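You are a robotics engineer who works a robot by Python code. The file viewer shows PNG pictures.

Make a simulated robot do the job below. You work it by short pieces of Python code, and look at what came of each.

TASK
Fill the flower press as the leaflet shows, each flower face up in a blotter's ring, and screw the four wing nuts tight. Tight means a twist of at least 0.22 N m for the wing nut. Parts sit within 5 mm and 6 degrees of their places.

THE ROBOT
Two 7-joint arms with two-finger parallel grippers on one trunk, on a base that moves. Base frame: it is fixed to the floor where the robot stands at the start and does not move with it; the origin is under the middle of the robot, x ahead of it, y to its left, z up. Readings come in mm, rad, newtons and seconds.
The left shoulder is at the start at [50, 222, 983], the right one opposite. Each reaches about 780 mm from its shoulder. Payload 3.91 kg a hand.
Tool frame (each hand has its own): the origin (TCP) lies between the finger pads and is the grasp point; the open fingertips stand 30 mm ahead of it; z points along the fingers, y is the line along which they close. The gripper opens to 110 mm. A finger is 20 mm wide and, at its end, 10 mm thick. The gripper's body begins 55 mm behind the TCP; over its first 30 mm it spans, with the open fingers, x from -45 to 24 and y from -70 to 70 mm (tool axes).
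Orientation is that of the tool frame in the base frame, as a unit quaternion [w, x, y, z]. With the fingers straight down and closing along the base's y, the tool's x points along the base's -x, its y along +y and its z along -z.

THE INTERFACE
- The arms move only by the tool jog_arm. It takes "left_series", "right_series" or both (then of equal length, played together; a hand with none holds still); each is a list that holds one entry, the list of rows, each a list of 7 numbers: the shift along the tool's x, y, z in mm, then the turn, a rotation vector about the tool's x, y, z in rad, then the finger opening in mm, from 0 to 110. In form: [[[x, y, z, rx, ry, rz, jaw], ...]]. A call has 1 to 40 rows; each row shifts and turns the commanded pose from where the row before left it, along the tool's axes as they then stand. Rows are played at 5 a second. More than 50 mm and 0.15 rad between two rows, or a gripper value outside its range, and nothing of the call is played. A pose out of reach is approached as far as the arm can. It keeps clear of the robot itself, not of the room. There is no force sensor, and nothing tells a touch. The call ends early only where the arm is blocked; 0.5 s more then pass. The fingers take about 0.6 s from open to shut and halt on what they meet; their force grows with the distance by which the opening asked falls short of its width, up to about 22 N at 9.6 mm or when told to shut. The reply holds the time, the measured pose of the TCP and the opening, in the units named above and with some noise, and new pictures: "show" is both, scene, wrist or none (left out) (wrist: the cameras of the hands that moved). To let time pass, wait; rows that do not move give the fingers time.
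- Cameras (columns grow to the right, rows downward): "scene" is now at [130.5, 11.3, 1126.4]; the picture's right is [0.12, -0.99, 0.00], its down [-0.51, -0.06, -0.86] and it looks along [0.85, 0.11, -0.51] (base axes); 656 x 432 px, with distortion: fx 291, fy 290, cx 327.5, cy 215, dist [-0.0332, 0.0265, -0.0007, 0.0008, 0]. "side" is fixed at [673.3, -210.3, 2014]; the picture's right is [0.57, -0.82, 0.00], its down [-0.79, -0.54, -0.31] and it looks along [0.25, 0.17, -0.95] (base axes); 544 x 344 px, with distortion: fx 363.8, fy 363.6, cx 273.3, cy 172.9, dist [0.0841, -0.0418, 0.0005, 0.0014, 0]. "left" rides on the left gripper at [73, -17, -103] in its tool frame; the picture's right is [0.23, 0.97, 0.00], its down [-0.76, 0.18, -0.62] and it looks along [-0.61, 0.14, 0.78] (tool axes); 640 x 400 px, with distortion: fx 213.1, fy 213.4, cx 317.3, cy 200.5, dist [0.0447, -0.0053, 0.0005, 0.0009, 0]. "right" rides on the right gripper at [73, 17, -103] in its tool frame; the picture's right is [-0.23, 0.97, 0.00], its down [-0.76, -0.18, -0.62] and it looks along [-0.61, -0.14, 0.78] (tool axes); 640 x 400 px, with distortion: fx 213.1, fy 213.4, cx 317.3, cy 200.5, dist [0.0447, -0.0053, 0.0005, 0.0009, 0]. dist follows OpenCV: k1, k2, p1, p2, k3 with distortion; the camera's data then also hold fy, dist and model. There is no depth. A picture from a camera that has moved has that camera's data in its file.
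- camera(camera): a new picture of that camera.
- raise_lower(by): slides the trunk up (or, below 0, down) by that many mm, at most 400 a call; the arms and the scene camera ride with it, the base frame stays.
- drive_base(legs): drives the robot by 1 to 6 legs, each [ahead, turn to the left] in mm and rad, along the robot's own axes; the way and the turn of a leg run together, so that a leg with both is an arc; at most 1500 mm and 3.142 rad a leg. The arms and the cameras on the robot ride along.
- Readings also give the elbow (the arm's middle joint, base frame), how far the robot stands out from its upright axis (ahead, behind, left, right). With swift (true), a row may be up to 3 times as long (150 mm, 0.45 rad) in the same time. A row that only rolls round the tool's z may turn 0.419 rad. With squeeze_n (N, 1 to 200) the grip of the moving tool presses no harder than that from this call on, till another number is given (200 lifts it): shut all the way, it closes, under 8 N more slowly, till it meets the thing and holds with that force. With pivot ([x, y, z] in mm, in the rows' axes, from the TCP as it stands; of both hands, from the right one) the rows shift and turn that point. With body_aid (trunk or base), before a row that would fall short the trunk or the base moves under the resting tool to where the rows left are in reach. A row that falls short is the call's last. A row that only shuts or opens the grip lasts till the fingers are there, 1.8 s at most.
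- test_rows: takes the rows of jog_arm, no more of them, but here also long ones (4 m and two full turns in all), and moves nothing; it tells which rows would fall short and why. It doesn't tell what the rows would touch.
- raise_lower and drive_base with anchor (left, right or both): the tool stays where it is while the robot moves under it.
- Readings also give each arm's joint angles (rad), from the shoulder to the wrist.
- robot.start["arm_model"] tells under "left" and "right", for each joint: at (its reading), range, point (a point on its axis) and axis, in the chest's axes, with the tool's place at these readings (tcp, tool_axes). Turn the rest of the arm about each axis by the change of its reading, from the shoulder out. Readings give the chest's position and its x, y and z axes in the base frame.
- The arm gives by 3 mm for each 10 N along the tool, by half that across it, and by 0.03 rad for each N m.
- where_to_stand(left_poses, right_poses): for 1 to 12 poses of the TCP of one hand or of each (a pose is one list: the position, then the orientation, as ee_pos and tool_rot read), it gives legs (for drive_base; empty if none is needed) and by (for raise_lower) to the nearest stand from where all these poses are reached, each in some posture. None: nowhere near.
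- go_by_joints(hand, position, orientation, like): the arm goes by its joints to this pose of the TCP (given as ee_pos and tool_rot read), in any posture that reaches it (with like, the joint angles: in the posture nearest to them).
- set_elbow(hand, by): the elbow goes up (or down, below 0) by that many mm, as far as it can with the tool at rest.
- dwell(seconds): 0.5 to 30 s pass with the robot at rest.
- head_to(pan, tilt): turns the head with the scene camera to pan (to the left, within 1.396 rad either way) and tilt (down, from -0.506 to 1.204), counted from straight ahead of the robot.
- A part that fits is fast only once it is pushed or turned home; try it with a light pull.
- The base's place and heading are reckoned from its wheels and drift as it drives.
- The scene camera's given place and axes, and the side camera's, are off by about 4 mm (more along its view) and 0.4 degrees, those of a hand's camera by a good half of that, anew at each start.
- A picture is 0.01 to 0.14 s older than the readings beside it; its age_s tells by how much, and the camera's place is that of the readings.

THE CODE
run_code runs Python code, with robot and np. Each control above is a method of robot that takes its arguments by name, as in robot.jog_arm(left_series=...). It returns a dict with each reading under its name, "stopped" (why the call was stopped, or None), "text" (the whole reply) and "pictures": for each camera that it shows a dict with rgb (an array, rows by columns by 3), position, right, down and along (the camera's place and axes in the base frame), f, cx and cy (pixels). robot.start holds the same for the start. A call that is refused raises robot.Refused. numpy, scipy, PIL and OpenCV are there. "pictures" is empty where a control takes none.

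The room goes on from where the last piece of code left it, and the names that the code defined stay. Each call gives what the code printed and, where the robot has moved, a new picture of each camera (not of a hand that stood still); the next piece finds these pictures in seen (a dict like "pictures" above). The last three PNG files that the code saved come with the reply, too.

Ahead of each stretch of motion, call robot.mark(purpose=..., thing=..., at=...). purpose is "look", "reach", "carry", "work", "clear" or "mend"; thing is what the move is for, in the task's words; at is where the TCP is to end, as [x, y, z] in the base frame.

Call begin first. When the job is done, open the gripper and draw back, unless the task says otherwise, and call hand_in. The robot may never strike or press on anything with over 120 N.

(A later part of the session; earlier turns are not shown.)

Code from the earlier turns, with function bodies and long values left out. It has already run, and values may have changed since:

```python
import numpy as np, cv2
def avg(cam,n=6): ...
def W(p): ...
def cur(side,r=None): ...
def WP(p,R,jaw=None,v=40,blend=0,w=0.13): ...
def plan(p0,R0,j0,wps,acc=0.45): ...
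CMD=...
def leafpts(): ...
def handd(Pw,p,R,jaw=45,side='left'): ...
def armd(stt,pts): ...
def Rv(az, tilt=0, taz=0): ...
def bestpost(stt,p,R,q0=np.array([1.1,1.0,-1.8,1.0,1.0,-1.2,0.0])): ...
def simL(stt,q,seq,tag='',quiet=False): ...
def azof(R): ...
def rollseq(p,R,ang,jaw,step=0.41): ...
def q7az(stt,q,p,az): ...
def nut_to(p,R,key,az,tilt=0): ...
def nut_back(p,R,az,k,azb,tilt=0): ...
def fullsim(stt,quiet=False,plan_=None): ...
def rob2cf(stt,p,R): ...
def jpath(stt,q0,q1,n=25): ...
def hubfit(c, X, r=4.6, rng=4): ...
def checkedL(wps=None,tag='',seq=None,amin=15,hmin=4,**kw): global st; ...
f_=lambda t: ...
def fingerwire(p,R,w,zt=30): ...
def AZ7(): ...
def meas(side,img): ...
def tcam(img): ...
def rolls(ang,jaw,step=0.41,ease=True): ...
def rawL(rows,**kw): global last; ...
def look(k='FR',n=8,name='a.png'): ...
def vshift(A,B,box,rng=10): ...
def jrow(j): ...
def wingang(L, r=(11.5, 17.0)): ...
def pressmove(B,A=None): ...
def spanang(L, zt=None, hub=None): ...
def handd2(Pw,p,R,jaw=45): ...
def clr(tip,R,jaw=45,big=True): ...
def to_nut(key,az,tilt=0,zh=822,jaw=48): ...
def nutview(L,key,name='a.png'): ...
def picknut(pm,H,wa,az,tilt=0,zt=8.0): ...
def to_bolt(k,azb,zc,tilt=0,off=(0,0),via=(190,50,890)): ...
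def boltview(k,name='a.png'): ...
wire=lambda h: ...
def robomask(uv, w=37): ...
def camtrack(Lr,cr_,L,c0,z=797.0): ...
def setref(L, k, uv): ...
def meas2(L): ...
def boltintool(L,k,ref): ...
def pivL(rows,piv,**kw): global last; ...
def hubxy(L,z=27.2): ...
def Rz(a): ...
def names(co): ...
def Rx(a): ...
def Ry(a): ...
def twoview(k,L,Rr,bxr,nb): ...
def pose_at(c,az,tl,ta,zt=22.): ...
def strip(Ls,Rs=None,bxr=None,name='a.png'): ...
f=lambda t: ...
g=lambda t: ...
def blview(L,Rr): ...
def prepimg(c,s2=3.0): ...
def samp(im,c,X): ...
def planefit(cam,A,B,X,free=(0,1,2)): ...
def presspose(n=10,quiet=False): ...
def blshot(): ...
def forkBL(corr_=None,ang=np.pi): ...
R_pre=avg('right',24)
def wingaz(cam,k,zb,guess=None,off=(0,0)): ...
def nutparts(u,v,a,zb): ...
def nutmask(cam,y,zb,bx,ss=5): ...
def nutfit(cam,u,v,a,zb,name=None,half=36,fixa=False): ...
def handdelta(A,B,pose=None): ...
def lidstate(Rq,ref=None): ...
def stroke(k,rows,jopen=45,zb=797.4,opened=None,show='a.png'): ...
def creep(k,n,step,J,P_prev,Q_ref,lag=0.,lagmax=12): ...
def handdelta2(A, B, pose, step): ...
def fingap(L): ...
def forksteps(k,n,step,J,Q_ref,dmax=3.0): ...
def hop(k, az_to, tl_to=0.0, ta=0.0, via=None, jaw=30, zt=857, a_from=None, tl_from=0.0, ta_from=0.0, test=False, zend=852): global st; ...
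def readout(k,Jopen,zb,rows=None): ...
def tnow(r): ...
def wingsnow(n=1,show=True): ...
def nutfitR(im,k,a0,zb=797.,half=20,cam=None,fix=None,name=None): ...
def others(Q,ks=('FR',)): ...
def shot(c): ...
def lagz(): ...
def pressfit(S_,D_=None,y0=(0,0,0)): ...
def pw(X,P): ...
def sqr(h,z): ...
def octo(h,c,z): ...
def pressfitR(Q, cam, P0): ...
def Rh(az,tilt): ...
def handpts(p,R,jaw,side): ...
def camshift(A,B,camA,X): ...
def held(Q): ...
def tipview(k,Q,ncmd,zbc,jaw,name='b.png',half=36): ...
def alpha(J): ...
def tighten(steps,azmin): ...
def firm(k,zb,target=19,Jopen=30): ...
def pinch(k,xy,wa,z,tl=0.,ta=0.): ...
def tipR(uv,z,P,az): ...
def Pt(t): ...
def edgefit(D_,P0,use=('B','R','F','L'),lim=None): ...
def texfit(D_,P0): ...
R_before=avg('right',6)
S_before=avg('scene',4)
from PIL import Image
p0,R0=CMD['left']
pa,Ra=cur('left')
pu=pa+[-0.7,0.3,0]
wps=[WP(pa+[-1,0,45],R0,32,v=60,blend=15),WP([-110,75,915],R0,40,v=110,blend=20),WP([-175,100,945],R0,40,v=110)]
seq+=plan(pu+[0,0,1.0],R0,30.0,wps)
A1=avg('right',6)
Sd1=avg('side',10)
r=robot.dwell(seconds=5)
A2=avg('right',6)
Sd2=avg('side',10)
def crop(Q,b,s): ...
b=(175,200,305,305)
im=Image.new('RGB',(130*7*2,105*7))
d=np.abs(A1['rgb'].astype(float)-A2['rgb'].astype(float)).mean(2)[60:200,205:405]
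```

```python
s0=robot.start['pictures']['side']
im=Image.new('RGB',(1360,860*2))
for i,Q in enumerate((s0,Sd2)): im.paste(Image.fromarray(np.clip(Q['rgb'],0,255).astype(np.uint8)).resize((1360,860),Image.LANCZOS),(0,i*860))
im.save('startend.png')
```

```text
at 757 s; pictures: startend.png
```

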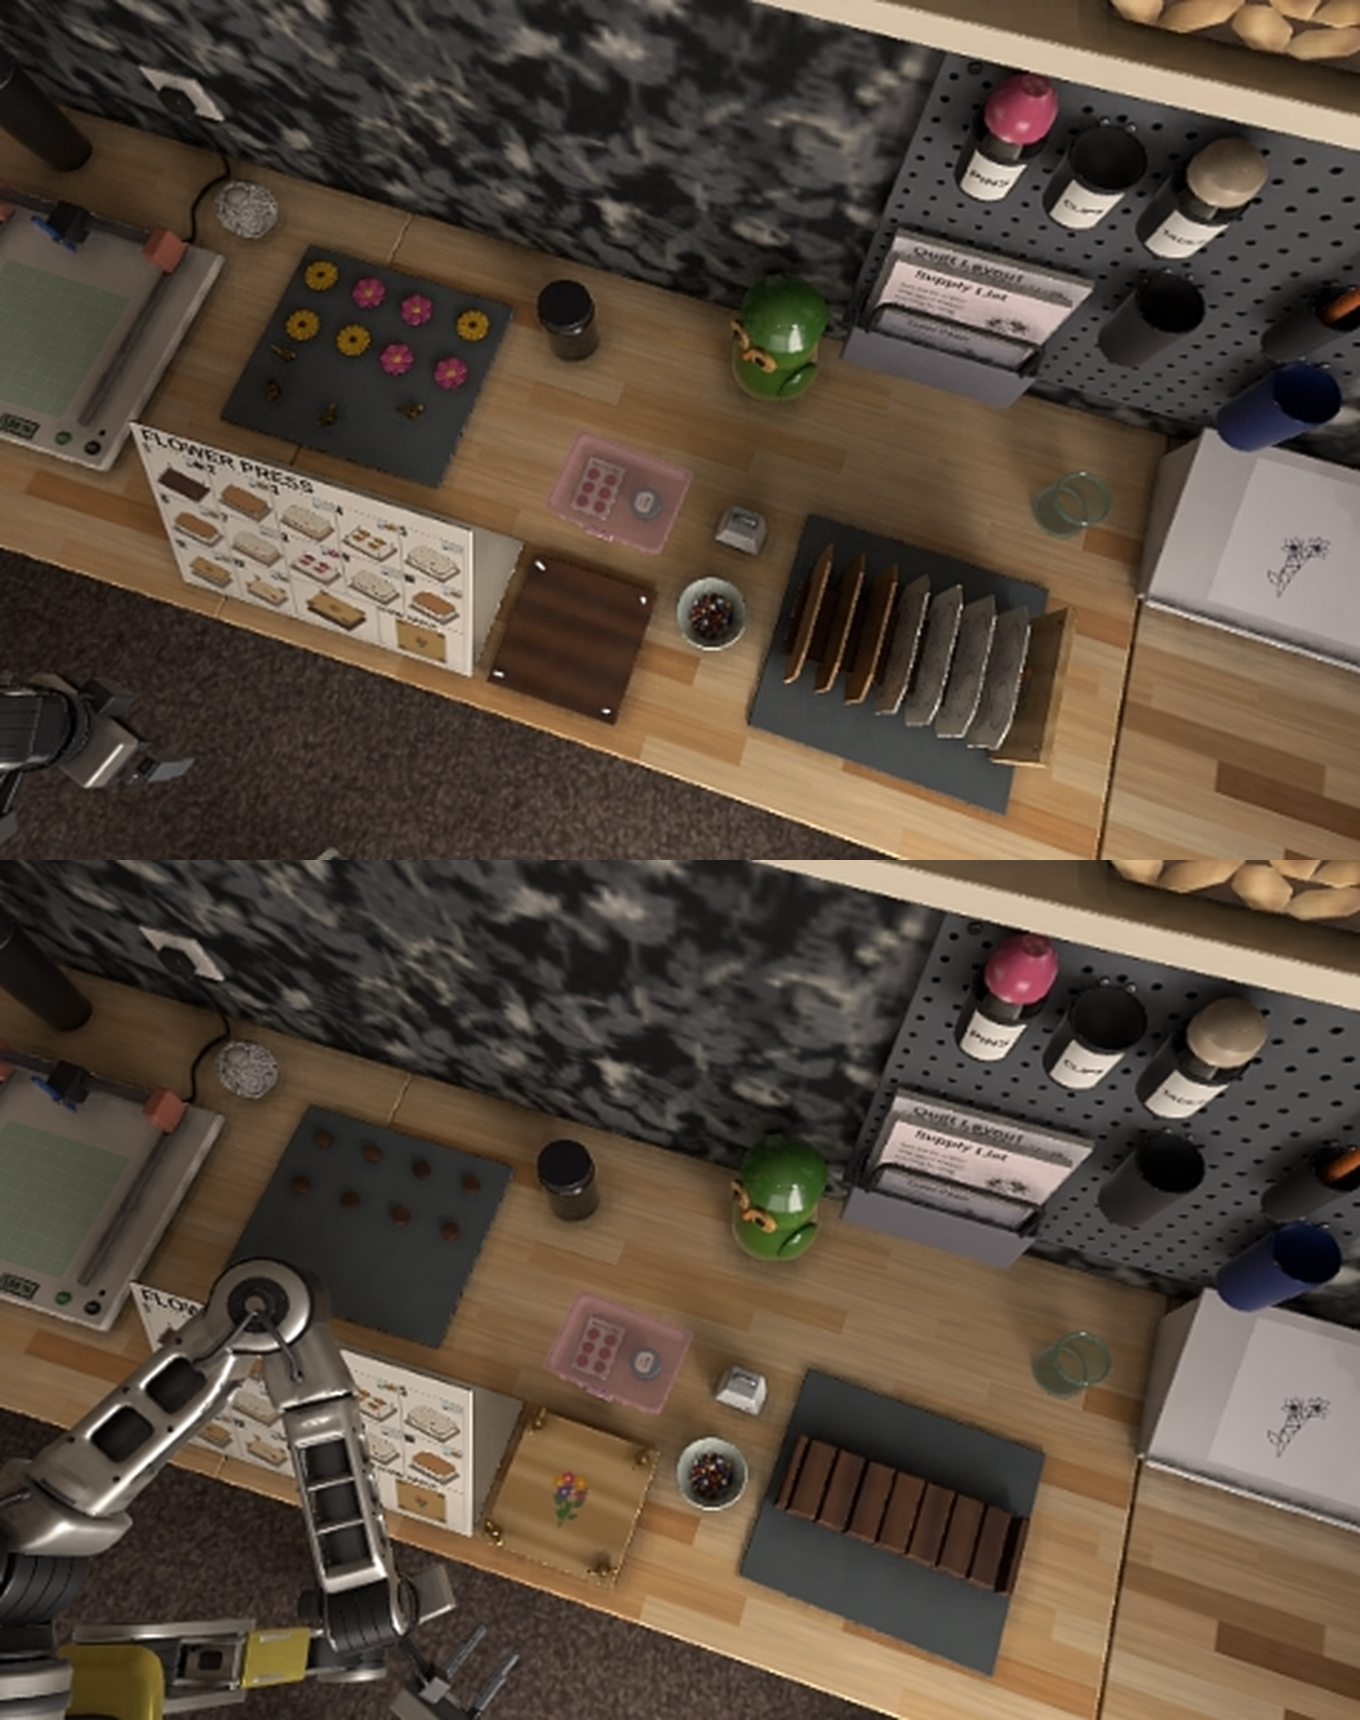

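Request:
hand_in()

```text
Handed in.
```

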